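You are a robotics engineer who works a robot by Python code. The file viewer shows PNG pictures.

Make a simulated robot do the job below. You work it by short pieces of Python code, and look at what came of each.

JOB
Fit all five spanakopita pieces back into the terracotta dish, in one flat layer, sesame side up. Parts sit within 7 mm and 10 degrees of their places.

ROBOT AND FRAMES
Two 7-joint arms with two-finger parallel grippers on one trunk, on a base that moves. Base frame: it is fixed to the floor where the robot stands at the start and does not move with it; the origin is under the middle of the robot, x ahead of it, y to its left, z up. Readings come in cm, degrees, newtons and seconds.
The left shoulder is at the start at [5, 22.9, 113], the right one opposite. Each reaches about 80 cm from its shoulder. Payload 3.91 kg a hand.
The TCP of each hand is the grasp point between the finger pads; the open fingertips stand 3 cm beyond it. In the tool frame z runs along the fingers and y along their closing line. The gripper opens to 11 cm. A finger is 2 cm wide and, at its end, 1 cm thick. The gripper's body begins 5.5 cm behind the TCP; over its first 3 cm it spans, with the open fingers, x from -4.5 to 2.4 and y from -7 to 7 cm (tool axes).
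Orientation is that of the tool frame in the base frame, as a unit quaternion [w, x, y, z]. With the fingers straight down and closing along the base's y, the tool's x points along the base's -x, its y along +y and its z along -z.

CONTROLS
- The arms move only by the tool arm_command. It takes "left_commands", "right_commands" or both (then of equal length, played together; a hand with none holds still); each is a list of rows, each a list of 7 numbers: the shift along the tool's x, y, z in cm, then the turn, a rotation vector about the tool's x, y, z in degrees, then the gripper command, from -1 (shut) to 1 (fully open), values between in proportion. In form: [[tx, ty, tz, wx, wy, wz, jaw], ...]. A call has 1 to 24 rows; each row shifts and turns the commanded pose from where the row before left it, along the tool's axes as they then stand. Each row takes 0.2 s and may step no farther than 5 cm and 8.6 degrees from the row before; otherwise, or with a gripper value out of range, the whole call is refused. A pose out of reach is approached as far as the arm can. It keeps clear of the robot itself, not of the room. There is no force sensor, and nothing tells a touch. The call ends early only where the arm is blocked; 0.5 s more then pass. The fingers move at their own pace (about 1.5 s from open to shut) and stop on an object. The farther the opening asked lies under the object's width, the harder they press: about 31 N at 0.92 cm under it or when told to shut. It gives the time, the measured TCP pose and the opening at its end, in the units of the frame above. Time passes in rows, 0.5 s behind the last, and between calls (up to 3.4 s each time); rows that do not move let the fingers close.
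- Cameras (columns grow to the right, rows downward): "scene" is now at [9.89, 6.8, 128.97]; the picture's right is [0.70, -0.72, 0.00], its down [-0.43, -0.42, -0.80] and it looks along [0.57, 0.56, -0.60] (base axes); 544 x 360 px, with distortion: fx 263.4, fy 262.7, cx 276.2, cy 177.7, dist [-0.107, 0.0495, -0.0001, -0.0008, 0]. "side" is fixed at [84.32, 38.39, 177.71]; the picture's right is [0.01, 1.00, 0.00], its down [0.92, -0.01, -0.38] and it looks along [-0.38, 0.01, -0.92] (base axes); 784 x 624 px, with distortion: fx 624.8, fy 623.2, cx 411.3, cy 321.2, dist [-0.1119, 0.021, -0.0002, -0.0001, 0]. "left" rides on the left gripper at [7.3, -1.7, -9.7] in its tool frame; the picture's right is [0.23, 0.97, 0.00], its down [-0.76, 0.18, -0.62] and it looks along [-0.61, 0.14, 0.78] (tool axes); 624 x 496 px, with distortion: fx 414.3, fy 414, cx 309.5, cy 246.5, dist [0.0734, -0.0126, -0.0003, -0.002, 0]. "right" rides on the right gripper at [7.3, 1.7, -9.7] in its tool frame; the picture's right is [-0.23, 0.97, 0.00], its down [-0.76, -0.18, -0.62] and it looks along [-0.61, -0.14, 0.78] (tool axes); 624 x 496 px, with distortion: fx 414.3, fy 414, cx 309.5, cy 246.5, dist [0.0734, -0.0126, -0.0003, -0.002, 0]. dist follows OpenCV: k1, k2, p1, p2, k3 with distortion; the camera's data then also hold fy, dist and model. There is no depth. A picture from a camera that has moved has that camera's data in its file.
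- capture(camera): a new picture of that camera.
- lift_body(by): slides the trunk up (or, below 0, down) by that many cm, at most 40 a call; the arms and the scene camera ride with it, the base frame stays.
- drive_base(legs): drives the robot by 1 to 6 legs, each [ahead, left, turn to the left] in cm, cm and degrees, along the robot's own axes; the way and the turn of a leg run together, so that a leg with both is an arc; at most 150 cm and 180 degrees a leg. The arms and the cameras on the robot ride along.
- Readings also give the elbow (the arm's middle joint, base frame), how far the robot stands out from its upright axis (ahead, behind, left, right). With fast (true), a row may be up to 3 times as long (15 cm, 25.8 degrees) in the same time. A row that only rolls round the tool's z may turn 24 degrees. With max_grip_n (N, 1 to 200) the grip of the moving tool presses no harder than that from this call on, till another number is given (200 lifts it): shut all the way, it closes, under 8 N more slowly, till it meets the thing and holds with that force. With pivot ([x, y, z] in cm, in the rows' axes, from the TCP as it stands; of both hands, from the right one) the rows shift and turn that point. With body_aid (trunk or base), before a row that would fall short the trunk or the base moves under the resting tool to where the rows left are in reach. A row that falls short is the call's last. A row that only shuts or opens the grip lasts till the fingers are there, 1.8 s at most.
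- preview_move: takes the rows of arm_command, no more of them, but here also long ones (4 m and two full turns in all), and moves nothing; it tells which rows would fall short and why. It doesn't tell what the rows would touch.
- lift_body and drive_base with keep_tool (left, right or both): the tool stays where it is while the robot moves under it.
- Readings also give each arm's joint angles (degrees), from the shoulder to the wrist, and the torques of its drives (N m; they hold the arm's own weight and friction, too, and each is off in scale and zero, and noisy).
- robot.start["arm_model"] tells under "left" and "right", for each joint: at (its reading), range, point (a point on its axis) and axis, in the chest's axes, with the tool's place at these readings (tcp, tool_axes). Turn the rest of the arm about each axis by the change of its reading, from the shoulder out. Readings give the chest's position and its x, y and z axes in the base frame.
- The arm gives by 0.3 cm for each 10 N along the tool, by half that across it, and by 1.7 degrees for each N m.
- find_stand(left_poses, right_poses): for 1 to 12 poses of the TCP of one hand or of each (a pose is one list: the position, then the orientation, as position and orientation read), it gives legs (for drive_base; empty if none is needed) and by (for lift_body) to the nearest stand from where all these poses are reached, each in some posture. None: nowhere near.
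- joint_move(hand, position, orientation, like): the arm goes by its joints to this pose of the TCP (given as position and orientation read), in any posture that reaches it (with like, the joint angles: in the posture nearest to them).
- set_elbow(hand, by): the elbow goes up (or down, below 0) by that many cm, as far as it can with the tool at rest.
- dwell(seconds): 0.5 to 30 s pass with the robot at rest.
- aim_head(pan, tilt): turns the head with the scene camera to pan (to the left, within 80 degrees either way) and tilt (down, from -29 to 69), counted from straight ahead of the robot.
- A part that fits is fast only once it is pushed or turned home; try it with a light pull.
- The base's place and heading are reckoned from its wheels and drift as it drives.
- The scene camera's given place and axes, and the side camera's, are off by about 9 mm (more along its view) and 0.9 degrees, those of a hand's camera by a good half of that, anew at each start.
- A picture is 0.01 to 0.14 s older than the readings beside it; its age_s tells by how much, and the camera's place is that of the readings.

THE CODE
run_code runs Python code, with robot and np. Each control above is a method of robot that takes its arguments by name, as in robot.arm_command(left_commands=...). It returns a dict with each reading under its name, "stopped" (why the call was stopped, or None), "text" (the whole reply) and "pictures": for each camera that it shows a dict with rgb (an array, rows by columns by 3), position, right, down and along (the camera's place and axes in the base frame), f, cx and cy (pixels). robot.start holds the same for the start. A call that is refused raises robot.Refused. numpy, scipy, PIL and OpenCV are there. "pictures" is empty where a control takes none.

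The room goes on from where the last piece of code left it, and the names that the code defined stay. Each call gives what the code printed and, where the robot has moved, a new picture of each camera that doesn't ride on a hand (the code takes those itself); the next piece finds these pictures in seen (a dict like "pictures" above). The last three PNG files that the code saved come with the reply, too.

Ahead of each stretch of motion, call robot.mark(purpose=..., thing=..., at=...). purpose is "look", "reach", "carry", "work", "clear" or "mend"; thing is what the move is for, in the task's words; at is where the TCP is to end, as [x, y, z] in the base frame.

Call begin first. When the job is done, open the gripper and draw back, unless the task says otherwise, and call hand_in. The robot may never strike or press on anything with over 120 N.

Request:
begin()

```text
The code runs in /workdir/runs/start0.
clock: 0.0
left_position: [34.97, 45.89, 105.91]
left_orientation: [-0.001, 0.001, 1.0, 0.001]
left_grip_width: 10.99
left_joint angles: [1.6, 98.4, 14.1, 106.8, 102.8, -102.3, 19.1]
left_joint torques: [2.62, 15.56, 6.37, -0.94, 0.01, 0.02, 0.05]
left_elbow: [6.75, 53.53, 117.97]
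right_position: [46.34, 2.15, 105.17]
right_orientation: [0.001, 0.001, 1.0, 0.0]
right_grip_width: 10.99
right_joint angles: [88.1, 4.7, -66.1, 78.8, 83.1, -112.8, 72.4]
right_joint torques: [16.04, -0.62, 7.22, 3.01, 0.0, -0.12, -0.05]
right_elbow: [35.93, -23.8, 112.62]
trunk travel left (down, up): [-35.0, 15.3]
robot x, y, heading: [-0.08, 0.01, 0.0]
stands out: [50.9, 29.5, 59.6, 30.3]
chest position: [0.05, -0.0, 112.99]
chest axes: [[1.0, 0.0, 0.0], [0.0, 1.0, 0.0], [0.0, 0.0, 1.0]]
head pan, tilt: [44.3, 36.8]
at 0 s; pictures: scene, side
```

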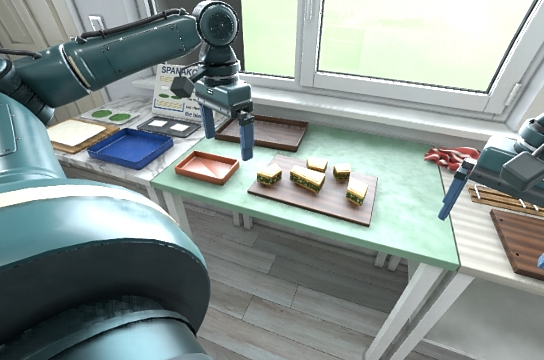

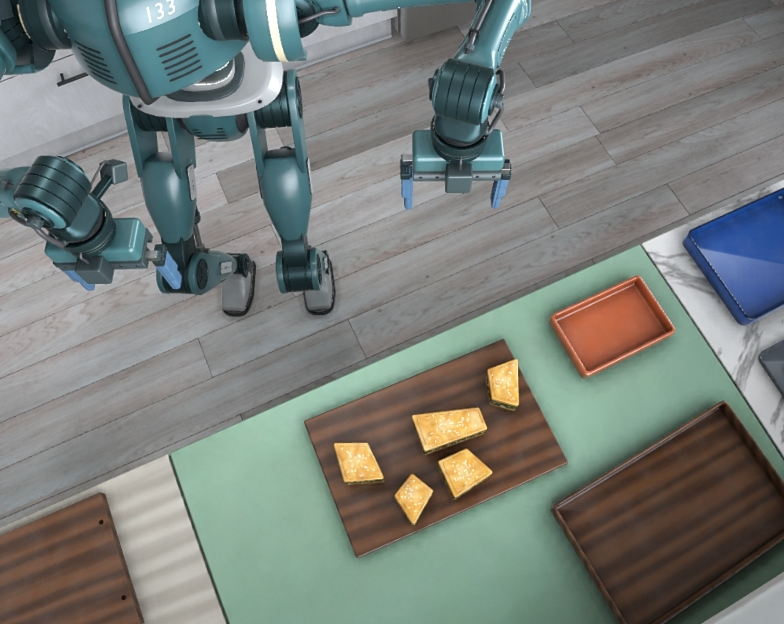

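```python
import numpy as np, cv2
from PIL import Image
s=robot.start
print(s.keys())
for k,v in s.items():
    if k not in('pictures','text'): print(k,v)
for c,p in s['pictures'].items():
    print(c,{k:v for k,v in p.items() if k!='rgb'})
side=s['pictures']['side']['rgb']; scene=s['pictures']['scene']['rgb']
def up(img,box,k,name):
    x0,y0,x1,y1=box
    im=cv2.resize(np.ascontiguousarray(img[y0:y1,x0:x1]),None,fx=k,fy=k,interpolation=cv2.INTER_CUBIC)
    Image.fromarray(im).save(name)
up(side,(320,340,540,540),5,'a.png')
up(side,(530,260,700,400),6,'b.png')
up(scene,(130,50,400,240),4,'c.png')
```

```text
dict_keys(['stopped', 'text', 'clock', 'left_position', 'left_orientation', 'left_grip_width', 'left_joint angles', 'left_joint torques', 'left_elbow', 'right_position', 'right_orientation', 'right_grip_width', 'right_joint angles', 'right_joint torques', 'right_elbow', 'trunk travel left (down, up)', 'robot x, y, heading', 'stands out', 'chest position', 'chest axes', 'head pan, tilt', 'pictures', 'arm_model'])
stopped None
clock 0.0
left_position [34.97, 45.89, 105.91]
left_orientation [-0.001, 0.001, 1.0, 0.001]
left_grip_width 10.99
left_joint angles [1.6, 98.4, 14.1, 106.8, 102.8, -102.3, 19.1]
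left_joint torques [2.62, 15.56, 6.37, -0.94, 0.01, 0.02, 0.05]
left_elbow [6.75, 53.53, 117.97]
right_position [46.34, 2.15, 105.17]
right_orientation [0.001, 0.001, 1.0, 0.0]
right_grip_width 10.99
right_joint angles [88.1, 4.7, -66.1, 78.8, 83.1, -112.8, 72.4]
right_joint torques [16.04, -0.62, 7.22, 3.01, 0.0, -0.12, -0.05]
right_elbow [35.93, -23.8, 112.62]
trunk travel left (down, up) [-35.0, 15.3]
robot x, y, heading [-0.08, 0.01, 0.0]
stands out [50.9, 29.5, 59.6, 30.3]
chest position [0.05, -0.0, 112.99]
chest axes [[1.0, 0.0, 0.0], [0.0, 1.0, 0.0], [0.0, 0.0, 1.0]]
head pan, tilt [44.3, 36.8]
arm_model {'left': {'at': [1.58, 98.38, 14.05, 106.76, 102.79, -102.33, 19.06], 'range': [[-66.0, 170.0], [-23.0, 147.0], [-147.0, 147.0], [2.0, 144.0], [-164.0, 164.0], [-115.0, 115.0], [-172.0, 172.0]], 'point': [[5.0, 16.46, 0.0], [5.0, 22.9, 0.0], [4.96, 32.1, 1.36], [6.8, 53.5, 5.05], [16.21, 52.31, 7.53], [35.05, 45.8, 11.89], [35.05, 45.8, 6.39]], 'axis': [[0.0, -1.0, 0.0], [0.9996, 0.0, 0.0275], [0.004, -0.9893, -0.1457], [0.2691, 0.1414, -0.9527], [-0.9234, 0.3191, -0.2135], [-0.3266, -0.9452, -0.0002], [0.0, -0.0002, 1.0]], 'slides': [False, False, False, False, False, False, False], 'tcp': [35.05, 45.8, -7.11], 'tool_axes': [[-1.0, 0.0, 0.0], [0.0, 1.0, 0.0002], [0.0, 0.0002, -1.0]]}, 'right': {'at': [88.06, 4.69, -66.1, 78.79, 83.06, -112.84, 72.38], 'range': [[-66.0, 170.0], [-23.0, 147.0], [-147.0, 147.0], [2.0, 144.0], [-164.0, 164.0], [-115.0, 115.0], [-172.0, 172.0]], 'point': [[5.0, -16.46, 0.0], [5.0, -22.9, 0.0], [14.26, -23.66, -0.31], [36.06, -23.61, -0.24], [40.67, -15.7, 3.26], [46.38, 2.21, 11.18], [46.38, 2.21, 5.68]], 'axis': [[0.0, -1.0, 0.0], [-0.0338, 0.0, -0.9994], [0.9961, -0.0817, -0.0337], [-0.0021, -0.4038, 0.9148], [0.2803, 0.8779, 0.3882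], [0.9526, -0.3041, 0.0], [0.0, -0.0001, -1.0]], 'slides': [False, False, False, False, False, False, False], 'tcp': [46.38, 2.21, -7.82], 'tool_axes': [[-1.0, 0.0015, 0.0], [0.0015, 1.0, -0.0001], [0.0, -0.0001, -1.0]]}}
scene {'position': array([  9.89,   6.8 , 128.97]), 'right': array([ 0.6984, -0.7158,  0.    ]), 'down': array([-0.4287, -0.4182, -0.8008]), 'along': array([ 0.5732,  0.5593, -0.5989]), 'f': 263.4, 'cx': 276.2, 'cy': 177.7, 'fy': 262.7, 'dist': array([-1.07e-01,  4.95e-02, -1.00e-04, -8.00e-04,  0.00e+00]), 'model': 'radial', 'age_s': 0.072}
right {'position': array([ 39.26,   3.88, 114.93]), 'right': array([2.288e-01, 9.735e-01, 2.000e-04]), 'down': array([ 0.7604, -0.1789,  0.6245]), 'along': array([ 0.608 , -0.1427, -0.7811]), 'f': 414.3, 'cx': 309.5, 'cy': 246.5, 'fy': 414.0, 'dist': array([ 0.0734, -0.0126, -0.0003, -0.002 ,  0.    ]), 'model': 'radial', 'age_s': 0.069}
left {'position': array([ 27.87,  44.16, 115.76]), 'right': array([-0.2249,  0.9744,  0.    ]), 'down': array([0.7622, 0.1759, 0.6229]), 'along': array([ 0.607 ,  0.1401, -0.7822]), 'f': 414.3, 'cx': 309.5, 'cy': 246.5, 'fy': 414.0, 'dist': array([ 0.0734, -0.0126, -0.0003, -0.002 ,  0.    ]), 'model': 'radial', 'age_s': 0.095}
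side {'position': array([ 84.32,  38.39, 177.71]), 'right': array([0.0142, 0.9999, 0.    ]), 'down': array([ 0.9239, -0.0131, -0.3823]), 'along': array([-0.3823,  0.0054, -0.924 ]), 'f': 624.8, 'cx': 411.3, 'cy': 321.2, 'fy': 623.2, 'dist': array([-1.119e-01,  2.100e-02, -2.000e-04, -1.000e-04,  0.000e+00]), 'model': 'radial', 'age_s': 0.07}
at 0 s; pictures: a.png, b.png, c.png
```

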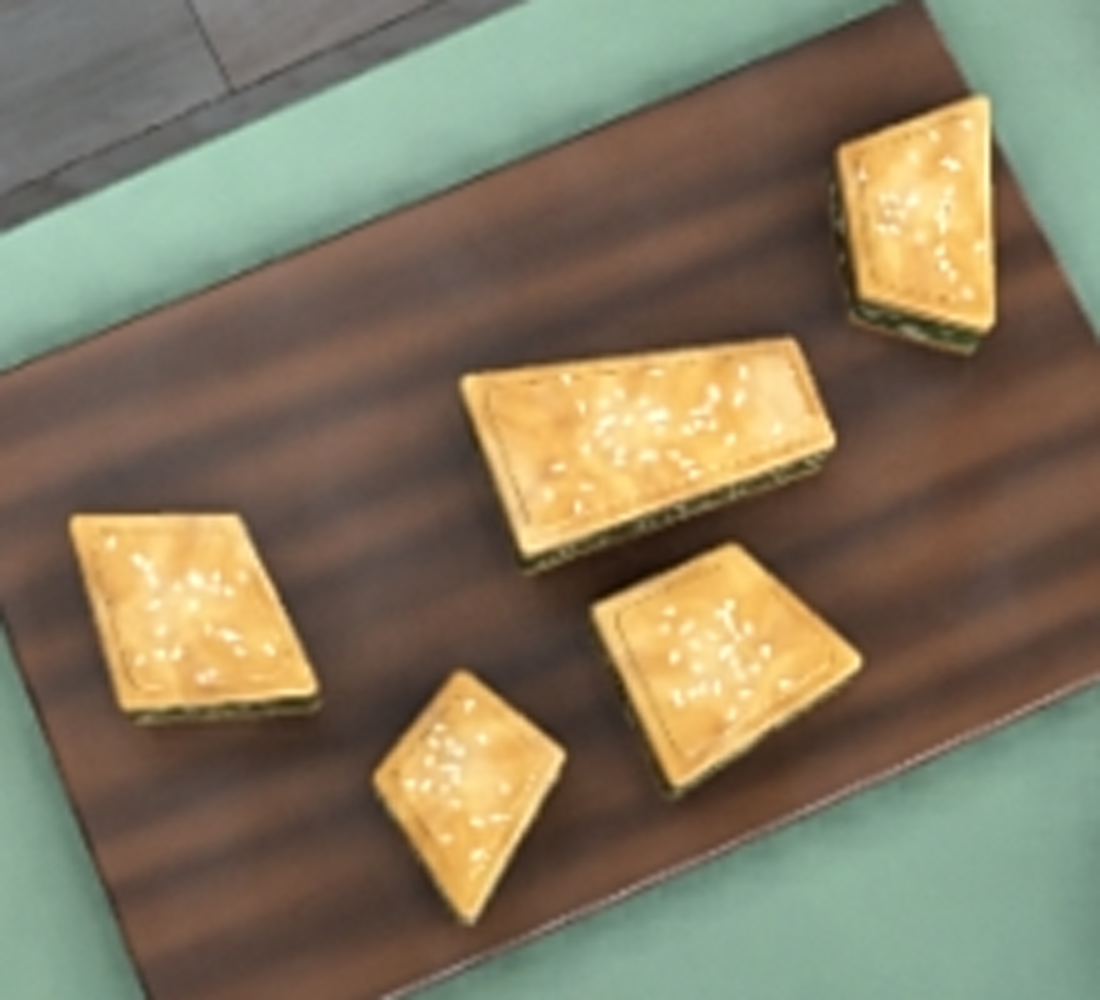

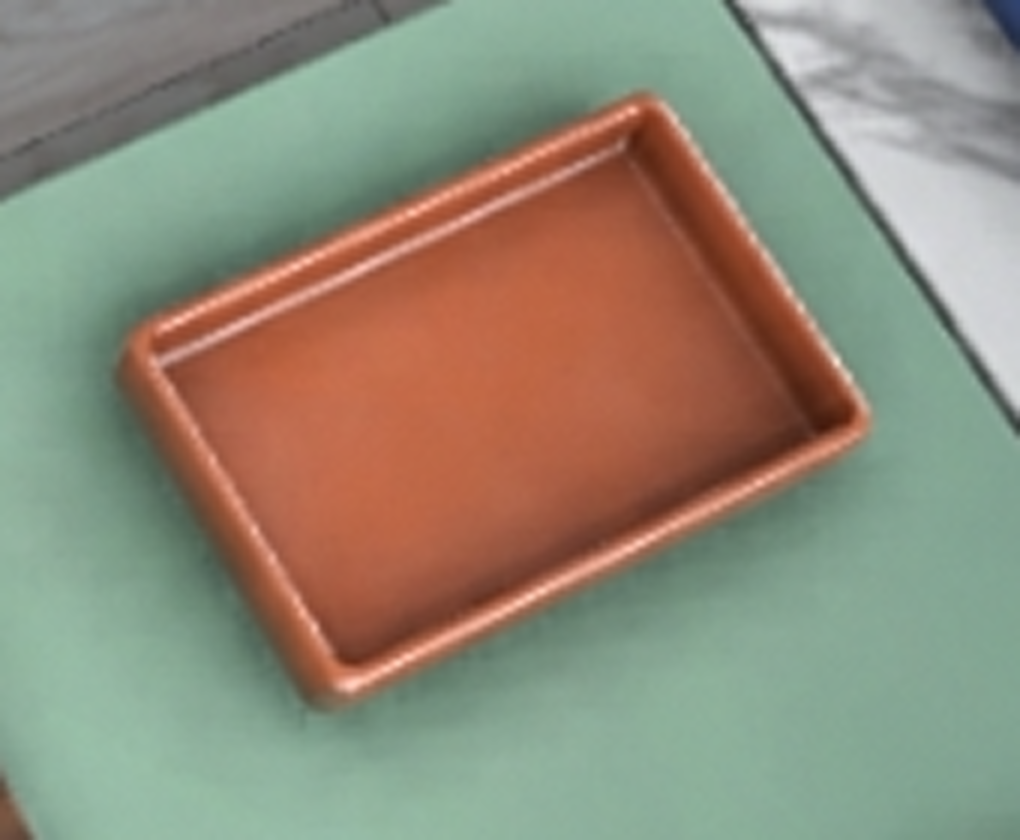

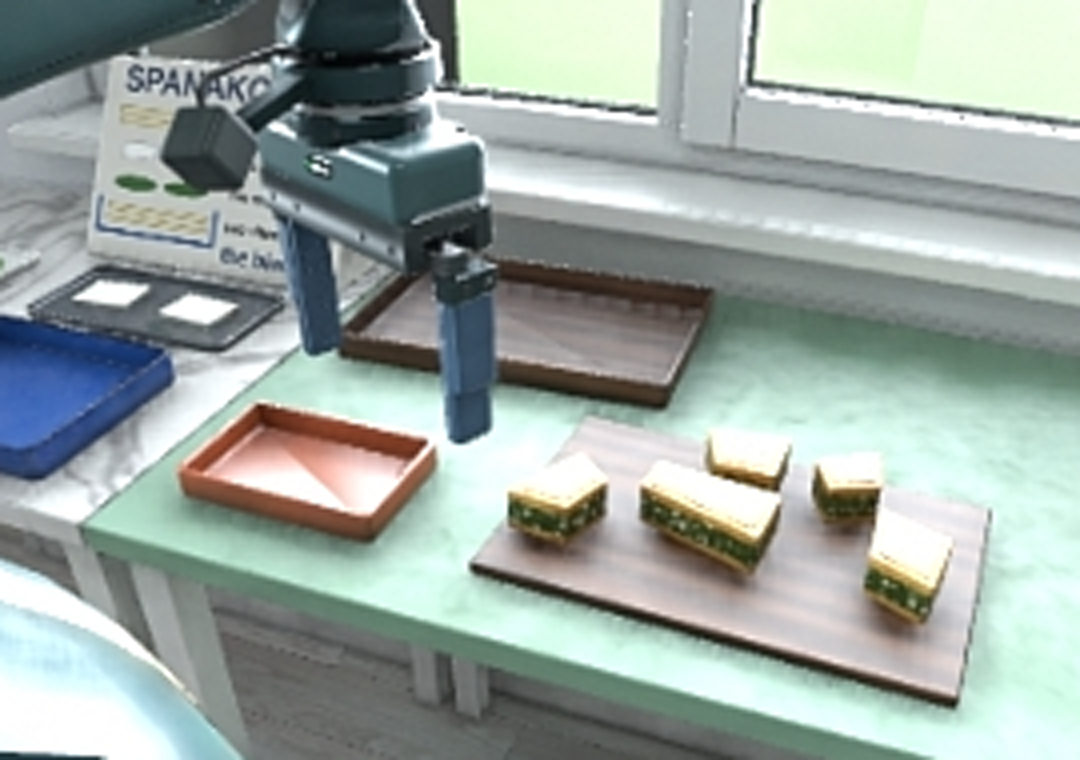

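```python
P0={}
for c in ['left','right','side','scene']:
    r=robot.capture(camera=c)
    P0[c]=r['pictures'][c]
Image.fromarray(P0['left']['rgb']).resize((1248,992),Image.BICUBIC).save('a.png')
Image.fromarray(P0['right']['rgb']).save('b.png')
print(r.keys(), r['clock'] if 'clock' in r else None)
```

```text
dict_keys(['stopped', 'text', 'taken', 'pictures']) None
at 0 s; pictures: a.png, b.png
```

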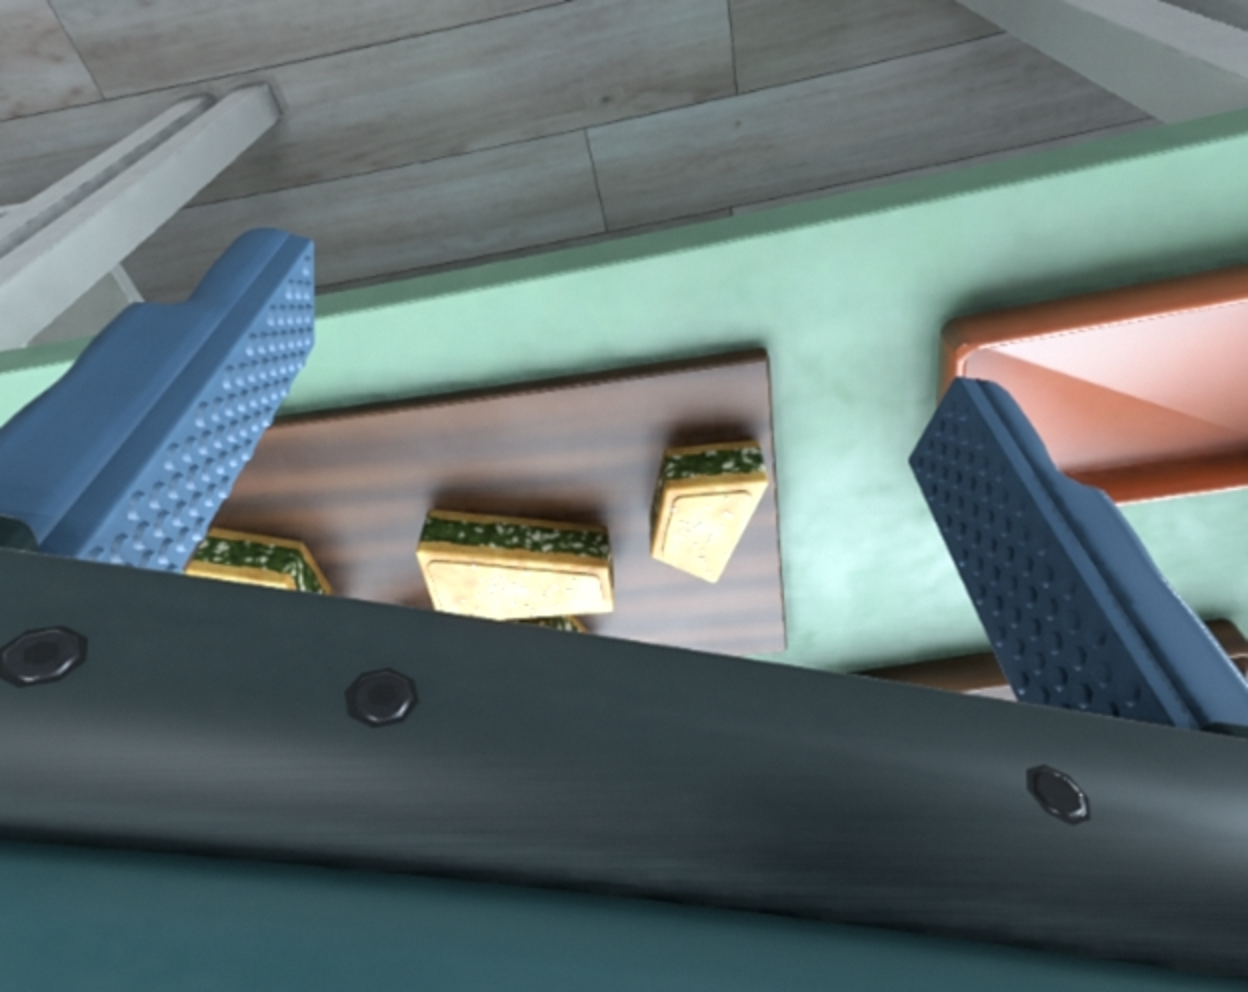

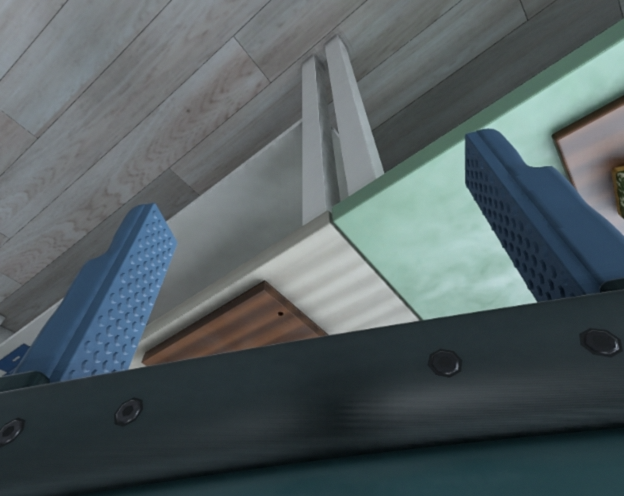

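```python
def K(p): return np.array([[p['f'],0,p['cx']],[0,p['fy'],p['cy']],[0,0,1.]])
def Rc(p):
    R=np.stack([p['right'],p['down'],p['along']],1).astype(float)
    u,_,vt=np.linalg.svd(R); return u@vt
def ray(p,uv):
    uv=np.array(uv,float).reshape(-1,1,2)
    n=cv2.undistortPointsIter(uv,K(p),np.array(p['dist'],float),None,None,(3,100,1e-9)).reshape(-1,2)
    d=np.c_[n,np.ones(len(n))]@Rc(p).T
    return d/np.linalg.norm(d,axis=1,keepdims=True)
def onz(p,uv,z):
    d=ray(p,uv); o=np.array(p['position'],float)
    return o+d*((z-o[2])/d[:,2])[:,None]
def proj(p,X):
    X=np.array(X,float).reshape(-1,3)
    c=(X-p['position'])@Rc(p)
    uv,_=cv2.projectPoints(c,np.zeros(3),np.zeros(3),K(p),np.array(p['dist'],float))
    return uv.reshape(-1,2)
def tri(obs):
    A=np.zeros((3,3));b=np.zeros(3);L=[]
    for p,uv in obs:
        d=ray(p,uv)[0];M=np.eye(3)-np.outer(d,d);A+=M;b+=M@p['position'];L.append((M,p['position']))
    X=np.linalg.solve(A,b)
    return X,[round(float(np.linalg.norm(M@(X-o))),2) for M,o in L]
def U(pt,box0,k): return ((pt[0]+.5)/k-.5+box0[0],(pt[1]+.5)/k-.5+box0[1])
np.set_printoptions(precision=2,suppress=True,linewidth=160)
S,C,L=P0['side'],P0['scene'],P0['left']
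sa=lambda x,y:U((x,y),(320,340),5); sb=lambda x,y:U((x,y),(530,260),6); sc=lambda x,y:U((x,y),(130,50),4); sl=lambda x,y:U((x,y),(0,0),2)
pts={
'board near-left':[(S,(503,339.5)),(C,sc(472,565)),(L,sl(766,358))],
'board far-left':[(S,(567,462)),(C,sc(587,418)),(L,sl(786,650))],
'board near-right':[(S,(305,421)),(C,sc(960,694))],
'board far-right':[(S,(357,555)),(C,sc(991,510))],
'A tip':[(S,sa(992,328)),(C,sc(582,452)),(L,sl(714,582))],
'A2':[(S,sa(990,95)),(C,sc(509,492)),(L,sl(767,482))],
'A3':[(S,sa(838,150)),(C,sc(560,510)),(L,sl(664,490))],
'A4':[(S,sa(858,297)),(C,sc(607,481)),(L,sl(652,555))],
'B1':[(S,sa(462,377)),(C,sc(752,537)),(L,sl(417,552))],
'B2':[(S,sa(795,337)),(C,sc(640,483)),(L,sl(611,567))],
'B3':[(S,sa(836,440)),(C,sc(660,460)),(L,sl(613,610))],
'dish nr':[(S,sb(138,335)),(C,sc(372,517)),(L,sl(955,345))],
'dish nl':[(S,sb(655,92)),(C,sc(178,468))],
'dish fl':[(S,sb(872,420)),(C,sc(258,403))],
'dish fr':[(S,sb(335,700)),(C,sc(437,441))],
}
for k,o in pts.items():
    print(k,*tri(o), (tri(o[:2])[0],tri([o[0],o[2]])[0]) if len(o)==3 else '')
```

```text
board near-left [46.82 55.18 78.8 ] [0.7, 0.38, 0.92] (array([47.01, 54.57, 79.19]), array([46.64, 55.32, 78.41]))
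board far-left [67.86 63.97 78.53] [0.57, 0.54, 0.95] (array([67.97, 63.31, 78.98]), array([67.67, 64.18, 78.2 ]))
board near-right [60.61 21.87 79.06] [0.3, 0.3] 
board far-right [81.4  30.37 78.58] [0.14, 0.14] 
A tip [59.36 56.09 82.37] [0.57, 0.5, 0.85] (array([59.5 , 55.53, 82.88]), array([59.18, 56.25, 81.92]))
A2 [51.7  56.5  82.43] [0.45, 0.53, 0.86] (array([51.85, 55.93, 82.78]), array([51.47, 56.69, 82.24]))
A3 [53.25 51.73 82.31] [0.74, 0.17, 0.62] (array([53.28, 51.31, 82.55]), array([53.26, 51.71, 82.06]))
A4 [58.21 52.11 82.14] [0.73, 0.38, 0.89] (array([58.29, 51.51, 82.62]), array([58.08, 52.21, 81.77]))
B1 [60.66 39.64 82.15] [0.8, 0.22, 0.7] (array([60.59, 39.19, 82.57]), array([60.68, 39.56, 81.83]))
B2 [59.57 50.03 82.26] [0.72, 0.46, 0.96] (array([59.63, 49.39, 82.81]), array([59.4 , 50.15, 81.85]))
B3 [62.92 51.   82.29] [0.59, 0.51, 0.88] (array([62.99, 50.42, 82.86]), array([62.74, 51.14, 81.87]))
dish nr [43.44 63.13 80.9 ] [0.25, 0.67, 0.84] (array([43.8 , 62.69, 81.25]), array([43.1 , 63.47, 80.34]))
dish nl [36.42 78.72 81.69] [0.02, 0.02] 
dish fl [46.7  83.5  81.39] [0.07, 0.07] 
dish fr [54.31 67.39 80.94] [0.18, 0.18]
at 0 s; pictures: none, as the robot has not moved
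```

```python
def avg(cam,n=8):
    ims=[];
    for i in range(n):
        p=robot.capture(camera=cam)['pictures'][cam]; ims.append(p['rgb'].astype(float))
    p=dict(p); p['std']=np.std(ims,0).mean(); p['rgb']=np.mean(ims,0).round().astype(np.uint8); p['f32']=np.mean(ims,0).astype(np.float32); return p
S=avg('side'); print(S['std'])
raw={'A':[(990,95),(838,150),(858,297),(994,331)],
'B':[(460,377),(527,557),(838,440),(795,336)],
'C':[(591,607),(675,792),(866,662),(733,541)],
'D':[(461,668),(372,778),(468,924),(568,755)],
'E':[(70,515),(124,712),(322,694),(239,514)]}
def info(Q):
    n=len(Q);e=np.roll(Q,-1,0)-Q;l=np.linalg.norm(e,axis=1)
    a=np.degrees(np.arctan2(e[:,1],e[:,0]));ang=180-((a-np.roll(a,1))%360)
    area=.5*np.sum(Q[:,0]*np.roll(Q[:,1],-1)-Q[:,1]*np.roll(Q[:,0],-1))
    return l,ang,a,area
Q0={}
for k,v in raw.items():
    Q=onz(S,[sa(*x) for x in v],82.3)[:,:2];Q0[k]=Q
    print(k,Q.ravel(),*info(Q))
rim=onz(S,[sb(*x) for x in [(648,108),(148,340),(340,680),(855,415)]],81)[:,:2]
print(rim,info(rim))
# rectified top views
def ortho(p,z,c,size,res=40,ang=0,key='rgb'):
    w,h=size
    u,v=np.meshgrid((np.arange(int(w*res))+.5)/res-w/2,(np.arange(int(h*res))+.5)/res-h/2)
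    a=np.radians(ang);ex=np.array([np.cos(a),np.sin(a)]);ey=np.array([-np.sin(a),np.cos(a)])
    X=np.array(c)[None,None,:2]+u[...,None]*ex-v[...,None]*ey
    X=np.c_[X.reshape(-1,2),np.full(u.size,z)]
    cc=(X-p['position'])@Rc(p)
    x=cc[:,0]/cc[:,2];y=cc[:,1]/cc[:,2];r2=x*x+y*y;k1,k2,p1,p2,k3=p['dist']
    g=1+k1*r2+k2*r2*r2
    xd=x*g+2*p1*x*y+p2*(r2+2*x*x);yd=y*g+p1*(r2+2*y*y)+2*p2*x*y
    mx=(p['f']*xd+p['cx']).reshape(u.shape).astype(np.float32);my=(p['fy']*yd+p['cy']).reshape(u.shape).astype(np.float32)
    return cv2.remap(np.ascontiguousarray(p[key]),mx,my,cv2.INTER_CUBIC)
Image.fromarray(ortho(S,82.3,(66,43),(36,26),35,ang=112)).save('a.png')
Image.fromarray(ortho(S,81,(45.2,73.4),(24,18),45,ang=114)).save('b.png')
```

```text
0.701086022508825
A [51.66 56.06 53.45 51.01 58.34 51.36 59.52 55.59] [5.36 4.9  4.39 7.88] [ 67.07 105.42 109.76  77.75] [-70.49   4.09  74.33 176.58] 29.56310865304954
B [60.72 38.77 66.4  40.74 62.92 50.47 59.57 49.3 ] [ 6.01 10.33  3.55 10.59] [ 77.15  89.38  90.54 102.94] [  19.09  109.72 -160.82  -83.76] 49.37329796007657
C [67.97 42.65 73.56 45.   69.79 50.94 66.01 47.06] [6.07 7.03 5.41 4.82] [ 91.06  80.43  76.68 111.83] [  22.82  122.39 -134.29  -66.13] 33.12939016883206
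D [69.76 38.67 73.   35.97 77.3  38.77 72.41 41.84] [4.23 5.13 5.77 4.13] [ 89.86 107.08  65.22  97.85] [ -39.8    33.12  147.9  -129.94] 22.171012132904934
E [64.93 26.71 70.96 28.51 70.48 34.47 64.95 31.92] [6.29 5.98 6.09 5.2 ] [ 73.2  101.97  69.81 115.02] [  16.57   94.6  -155.21  -90.23] 32.7769755126659
[[36.58 78.73]
 [43.74 63.14]
 [53.89 67.42]
 [46.33 83.27]] (array([17.16, 11.01, 17.55, 10.76]), array([90.27, 91.75, 87.43, 90.55]), array([ -65.33,   22.92,  115.49, -155.06]), np.float64(188.8720755763029))
at 0 s; pictures: a.png, b.png
```

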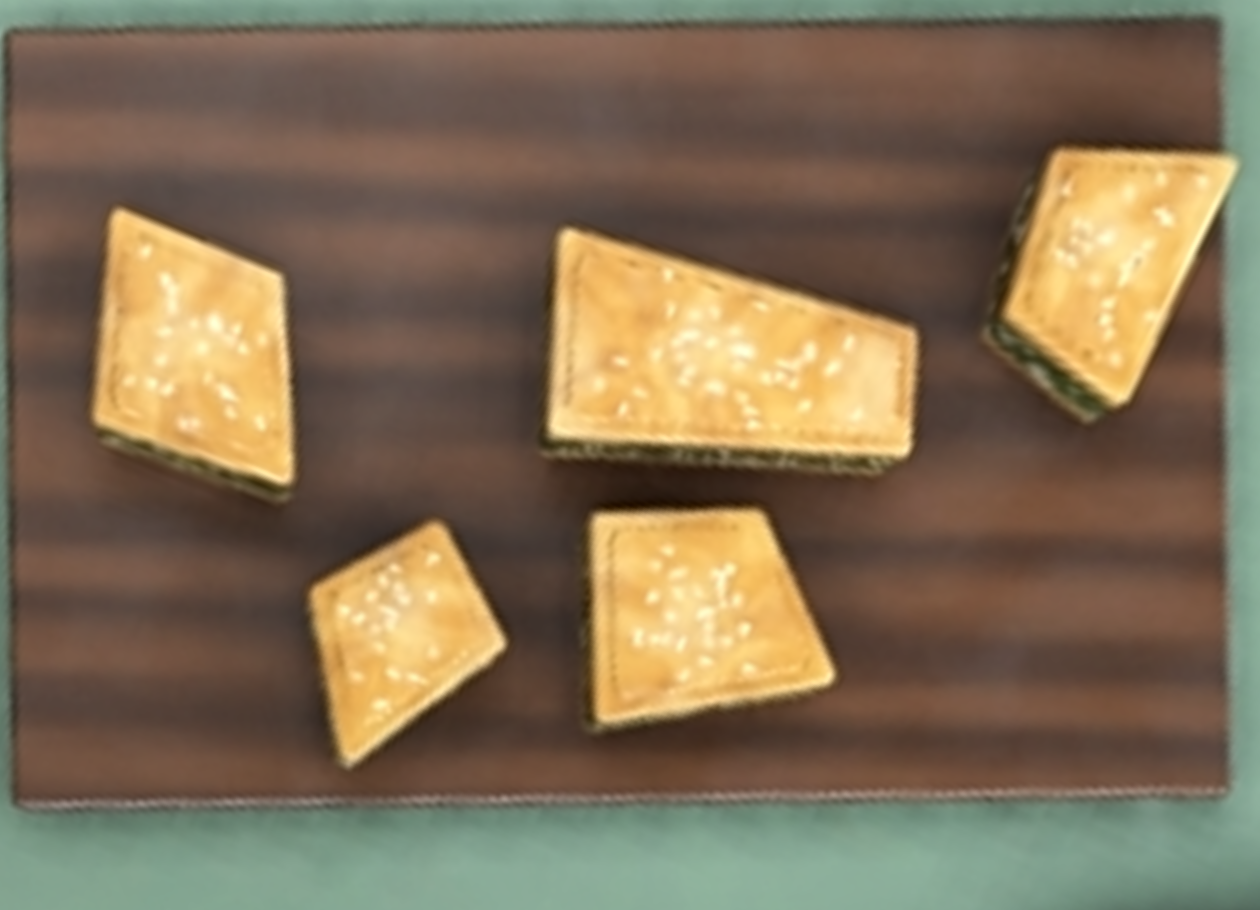

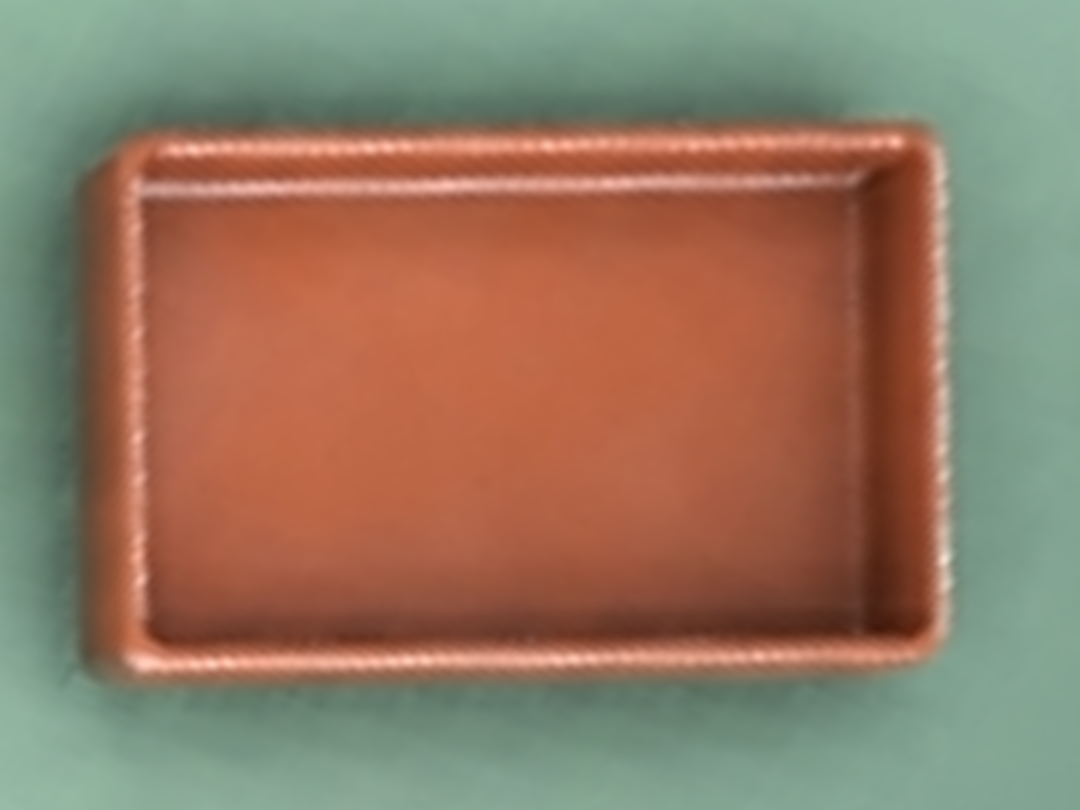

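```python
from scipy.spatial.transform import Rotation as Rot
def q2R(q): return Rot.from_quat([q[1],q[2],q[3],q[0]]).as_matrix()
def R2q(R):
    x,y,z,w=Rot.from_matrix(R).as_quat(); return [float(w),float(x),float(y),float(z)]
Rdown=np.diag([-1.,1,-1])
def Ryaw(psi): return Rot.from_euler('z',psi,degrees=True).as_matrix()@Rdown
L=avg('left')
Rt=q2R(s['left_orientation']);pt=np.array(s['left_position'])
print('cam in tool',Rt.T@(L['position']-pt)); print(np.round(Rt.T@Rc(L),4).tolist())
tips=np.array([[x,y,3] for y in(-5.5,5.5) for x in (1,-1)])
print(proj(L,pt+tips@Rt.T))
g=(255*(L['f32']/255)**0.7).astype(np.uint8)
up(g,(60,100,180,220),8,'a.png'); up(g,(440,170,560,290),8,'b.png')
poses=[[55.7,53.5,84.5]+R2q(Ryaw(0)),[67.8,30.4,84.5]+R2q(Ryaw(92)),[73.2,38.8,84.5]+R2q(Ryaw(-36)),[69.5,46.5,84.5]+R2q(Ryaw(118)),[43,79,84]+R2q(Ryaw(113)),[48,75,84]+R2q(Ryaw(190))]
print(robot.find_stand(left_poses=poses))
print(onz(S,[(170,455),(641,244)],77.7))
```

```text
cam in tool [ 7.12 -1.72 -9.84]
[[0.2268, -0.7606, -0.6083], [0.9739, 0.1787, 0.1398], [0.0024, -0.6241, 0.7813]]
[[148.69 117.79]
 [149.71 173.37]
 [470.44 187.81]
 [445.79 232.17]]
{'stopped': None, 'text': 'legs: [[22.5, 15.0, 0.0]]\nby: 0.0', 'legs': [[22.5, 15.0, 0.0]], 'by': 0.0, 'pictures': {}}
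[[65.96 -0.53 77.7 ]
 [27.98 81.9  77.7 ]]
at 0 s; pictures: scene, side, a.png, b.png
```

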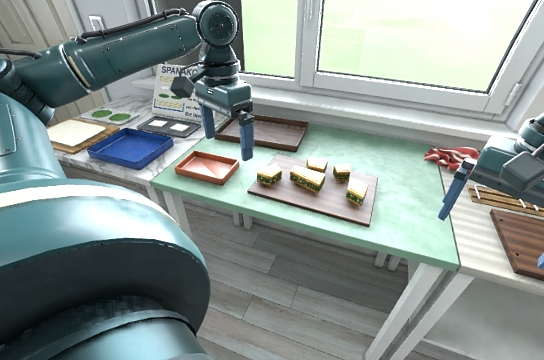

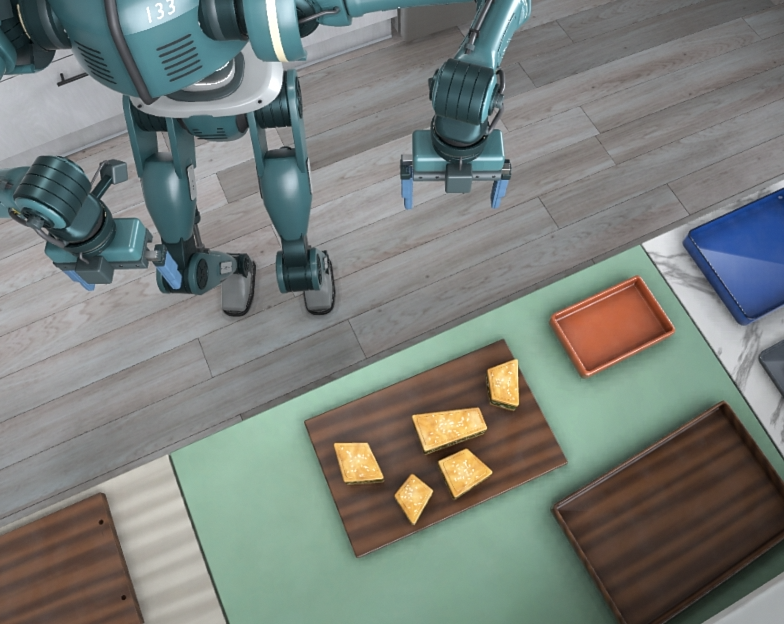

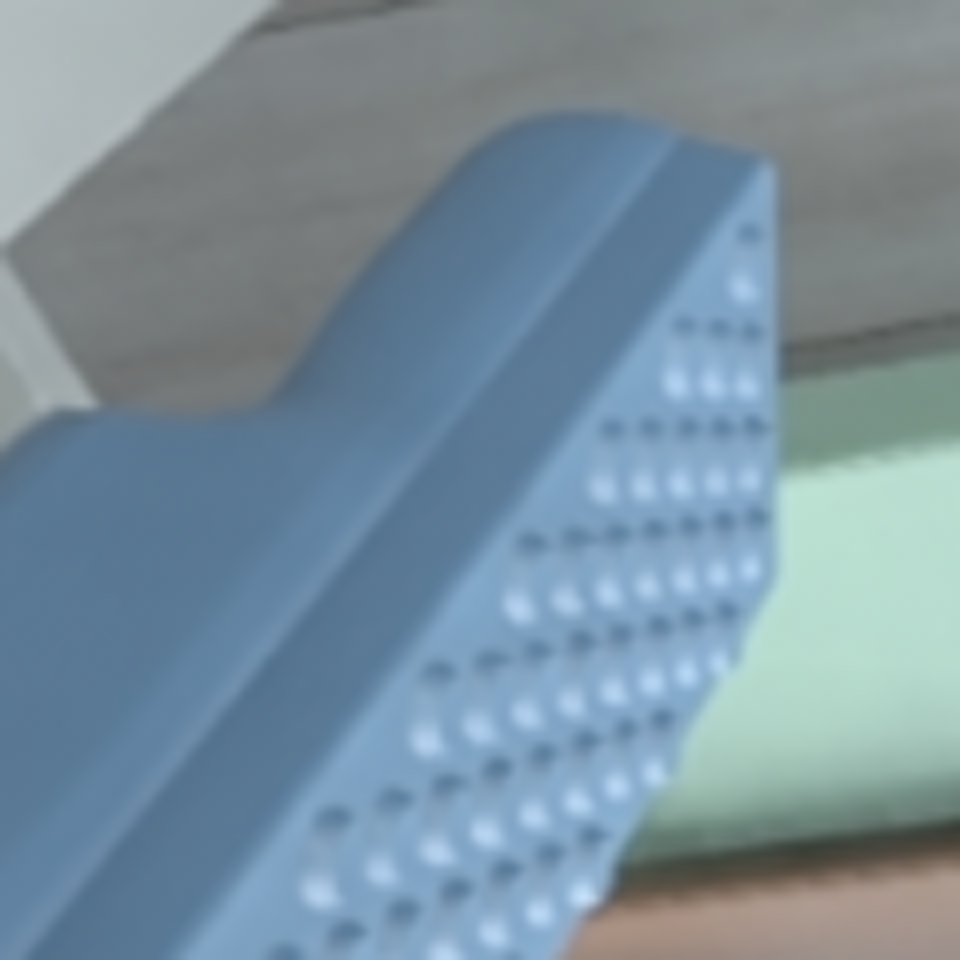

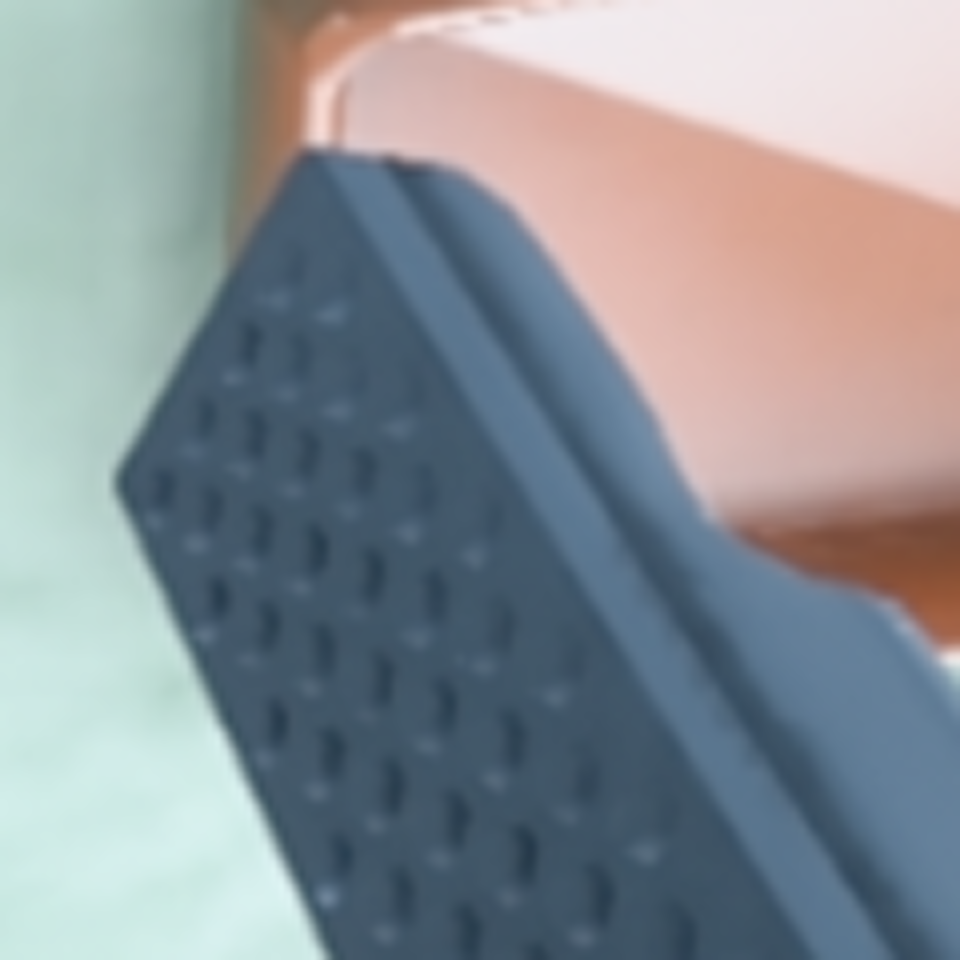

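```python
from scipy.optimize import least_squares
am=s['arm_model']['left']
def fk(q):
    R=np.eye(3);t=np.zeros(3);pts=[]
    for i in range(7):
        a=np.array(am['axis'][i]);a=a/np.linalg.norm(a);p=np.array(am['point'][i]);pts.append(R@p+t)
        Ri=Rot.from_rotvec(a*np.radians(q[i]-am['at'][i])).as_matrix()
        t=R@(p-Ri@p)+t;R=R@Ri
    return R@np.array(am['tcp'])+t,R@np.array(am['tool_axes']).T,np.array(pts)
lo,hi=np.array(am['range']).T
def ik(p,psi,stand,q0):
    Rb=Rot.from_euler('z',stand[2],degrees=True).as_matrix()
    pl=Rb.T@(np.array(p)-[stand[0],stand[1],113]);Rl=Rb.T@Ryaw(psi)
    def f(q):
        t,R,_=fk(q);return np.r_[t-pl,20*Rot.from_matrix(R@Rl.T).as_rotvec(),0.02*((q-(lo+hi)/2)/(hi-lo)*2)**3]
    r=least_squares(f,np.clip(q0,lo+1,hi-1),bounds=(lo,hi));return r.x,np.linalg.norm(r.fun[:6]),fk(r.x)[2][3]
T={'A':([55.7,53.5,84.5],0),'E':([67.8,30.4,84.5],92),'C':([69.5,46.5,84.5],118),'D':([73.2,38.8,84.5],-36),'B':([62.6,44.4,84.5],19),
'pB':([42.8,78.8,84],113),'pE':([47.7,73.5,84],190),'pC':([45,67,84],118),'pD':([50,69,84],118),'pA':([42.5,72.5,84],118),'far':([46,80,84],118)}
for st in [(20.5,8,0),(19.4,13,-5),(22.5,15,0)]:
    print(st)
    for k,(p,psi) in T.items():
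        q0=np.array(am['at']);q0[6]=psi
        q,e,el=ik(p,psi,st,q0);print(' ',k,q.round(0),round(e,2),el.round(0))
```

```text
(20.5, 8, 0)
  A [ 35.  88. -51. 108.  83. -75.  21.] 0.0 [ 7. 54. -1.]
  E [-66. 147.  37.  98. 109. -50. 140.] 0.26 [30. 39.  9.]
  C [ 72.  61. -82.  85.  82. -82. 142.] 0.0 [21. 49. -5.]
  D [-66. 147.  28.  81. 125. -49. -12.] 0.39 [30. 39.  9.]
  B [ 69.  70. -82. 104.  80. -80.  53.] 0.0 [17. 51. -4.]
  pB [-33.  64.  48.  71.  66. -94.  76.] 0.0 [ -1.  51. -11.]
  pE [-23.  62.  39.  81.  63. -97. 164.] 0.0 [  1.  51. -13.]
  pC [-40.  57.  48. 100.  66. -97. 103.] 0.0 [ -4.  50. -13.]
  pD [-32.  68.  35.  89.  71. -91. 104.] 0.0 [  1.  52. -10.]
  pA [-39.  57.  52.  90.  64. -97.  92.] 0.0 [ -4.  50. -13.]
  far [-27.  72.  35.  63.  73. -88.  82.] 0.0 [ 3. 53. -8.]
(19.4, 13, -5)
  A [-26.  80.  14. 116.  77. -82.  28.] 0.0 [ 5. 54. -5.]
  E [-66. 147.  37. 100. 108. -50. 148.] 0.37 [30. 39.  9.]
  C [ 70.  63. -80.  91.  81. -82. 151.] 0.0 [20. 50. -5.]
  D [-66. 145.  30.  84. 122. -50.  -4.] 0.0 [30. 40.  9.]
  B [ 68.  72. -82. 109.  79. -80.  62.] 0.0 [16. 52. -4.]
  pB [ 51. 112. -90.  86. 110. -56.  85.] 0.0 [-3. 52.  6.]
  pE [ -29.   51.   50.   93.   57. -105.  168.] 0.0 [ -3.  48. -17.]
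  pC [ -44.   49.   54.  111.   64. -100.  109.] 0.0 [ -8.  47. -15.]
  pD [-38.  59.  46. 100.  67. -96. 110.] 0.0 [ -3.  50. -13.]
  pA [ 43. 117. -86. 102. 105. -50. 103.] 0.0 [-3. 51.  9.]
  far [-37.  59.  53.  79.  63. -96.  88.] 0.0 [ -3.  50. -12.]
(22.5, 15, 0)
  A [ 43.  86. -60. 121.  78. -77.  35.] 0.0 [ 8. 54. -2.]
  E [-66. 147.  42. 107. 102. -48. 154.] 2.9 [30. 39. 10.]
  C [-63. 137.  30.  96. 111. -50. 152.] 0.0 [27. 43.  9.]
  D [-66. 147.  35.  92. 114. -49.   4.] 1.36 [30. 39.  9.]
  B [-57. 131.  27. 113.  98. -49.  69.] 0.0 [24. 46. 10.]
  pB [-41.  53.  56.  93.  63. -99.  86.] 0.0 [ -5.  49. -14.]
  pE [ -27.   51.   45.  100.   57. -106.  172.] 0.0 [ -2.  48. -17.]
  pC [ -44.   50.   49.  117.   64. -100.  113.] 0.0 [ -7.  48. -14.]
  pD [-38.  61.  40. 107.  68. -95. 115.] 0.0 [ -2.  51. -12.]
  pA [ -45.   48.   55.  108.   64. -101.  101.] 0.0 [ -8.  47. -15.]
  far [-37.  59.  49.  87.  66. -96.  92.] 0.0 [ -3.  50. -12.]
at 0 s; pictures: none, as the robot has not moved
```

```python
def longrows(p0,psi0,way,jaw=1):
    rows=[];p=np.array(p0,float);psi=psi0
    for q,ps in way:
        n=int(np.ceil(max(abs(ps-psi),1)/170))
        d=(np.array(q)-p)/n;dp=(ps-psi)/n
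        for i in range(n):
            rows.append([float(x) for x in Ryaw(psi).T@d]+[0,0,float(-dp),jaw]);psi+=dp
        p=np.array(q,float)
    return rows
def seq(names,st):
    off=np.array([st[0],st[1],0]);w=[]
    for k in names:
        p,psi=T[k];p=np.array(p)-off
        w+= [(p+[0,0,6],psi),(p,psi),(p+[0,0,6],psi)]
    return w
for st in [(20.5,8)]:
  for names in (['A','pA','E','pE','C','pC'],['A','pC','D','pD','B','pB']):
    r=robot.preview_move(left_commands=longrows(s['left_position'],0,seq(names,st)))
    print(r['text']); print({k:v for k,v in r.items() if k not in('text',)})
```

```text
every row is in reach
{'stopped': None, 'every row is in reach': '', 'pictures': {}}
every row is in reach
{'stopped': None, 'every row is in reach': '', 'pictures': {}}
at 0 s; pictures: scene, side
```

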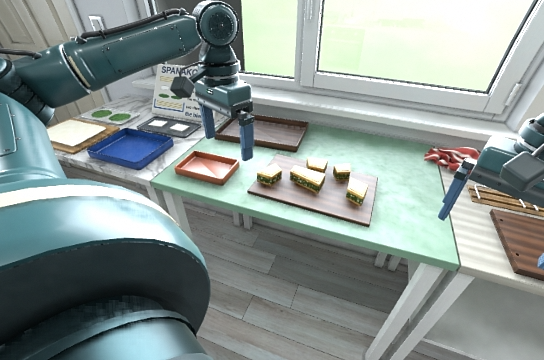

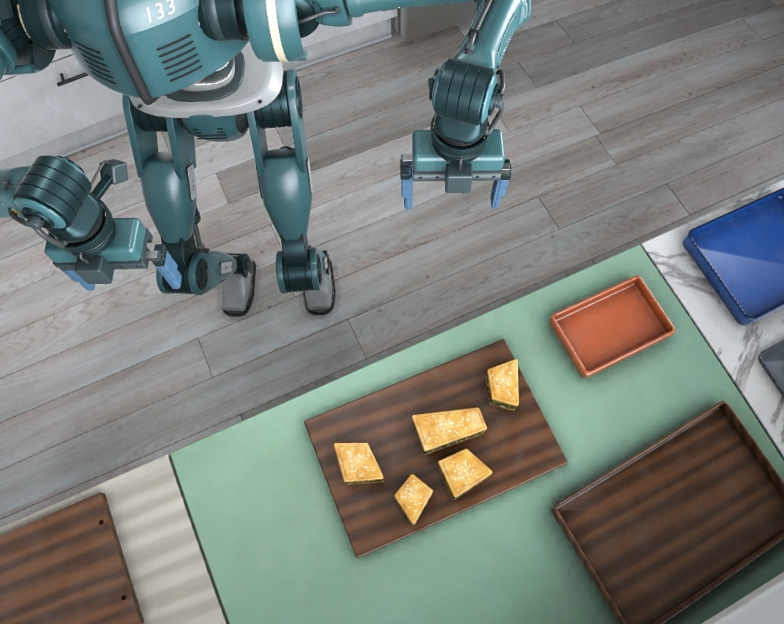

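```python
LOG=[]  # hand camera shots with the tool pose
st=dict(s)
def shot(tag,n=4):
    p=avg('left',n);p['tp']=np.array(st['left_position']);p['tq']=st['left_orientation'];p['w']=st['left_grip_width'];p['tag']=tag
    LOG.append(p);return p
def show(r):
    for k in ['stopped','clock','left_position','left_orientation','left_grip_width','left_joint angles','left_elbow','robot x, y, heading','chest position']:
        if k in r: print(k,r[k])
L0=shot('start')
robot.mark(purpose='reach',thing='first spanakopita piece',at=[55.5,53.4,105.9])
st=robot.drive_base(legs=[[20.5,7.5,0]])
show(st)
p=shot('drive');Image.fromarray(p['rgb']).resize((1248,992),Image.BICUBIC).save('a.png')
```

```text
stopped None
clock 2.0
left_position [55.54, 53.51, 105.84]
left_orientation [0.0, -0.002, 1.0, 0.0]
left_grip_width 10.99
left_joint angles [1.6, 98.4, 14.1, 106.8, 102.8, -102.3, 19.1]
left_elbow [27.2, 60.99, 118.19]
robot x, y, heading [20.87, 7.51, 0.1]
chest position [20.74, 7.59, 113.06]
at 2 s; pictures: scene, side, a.png
```

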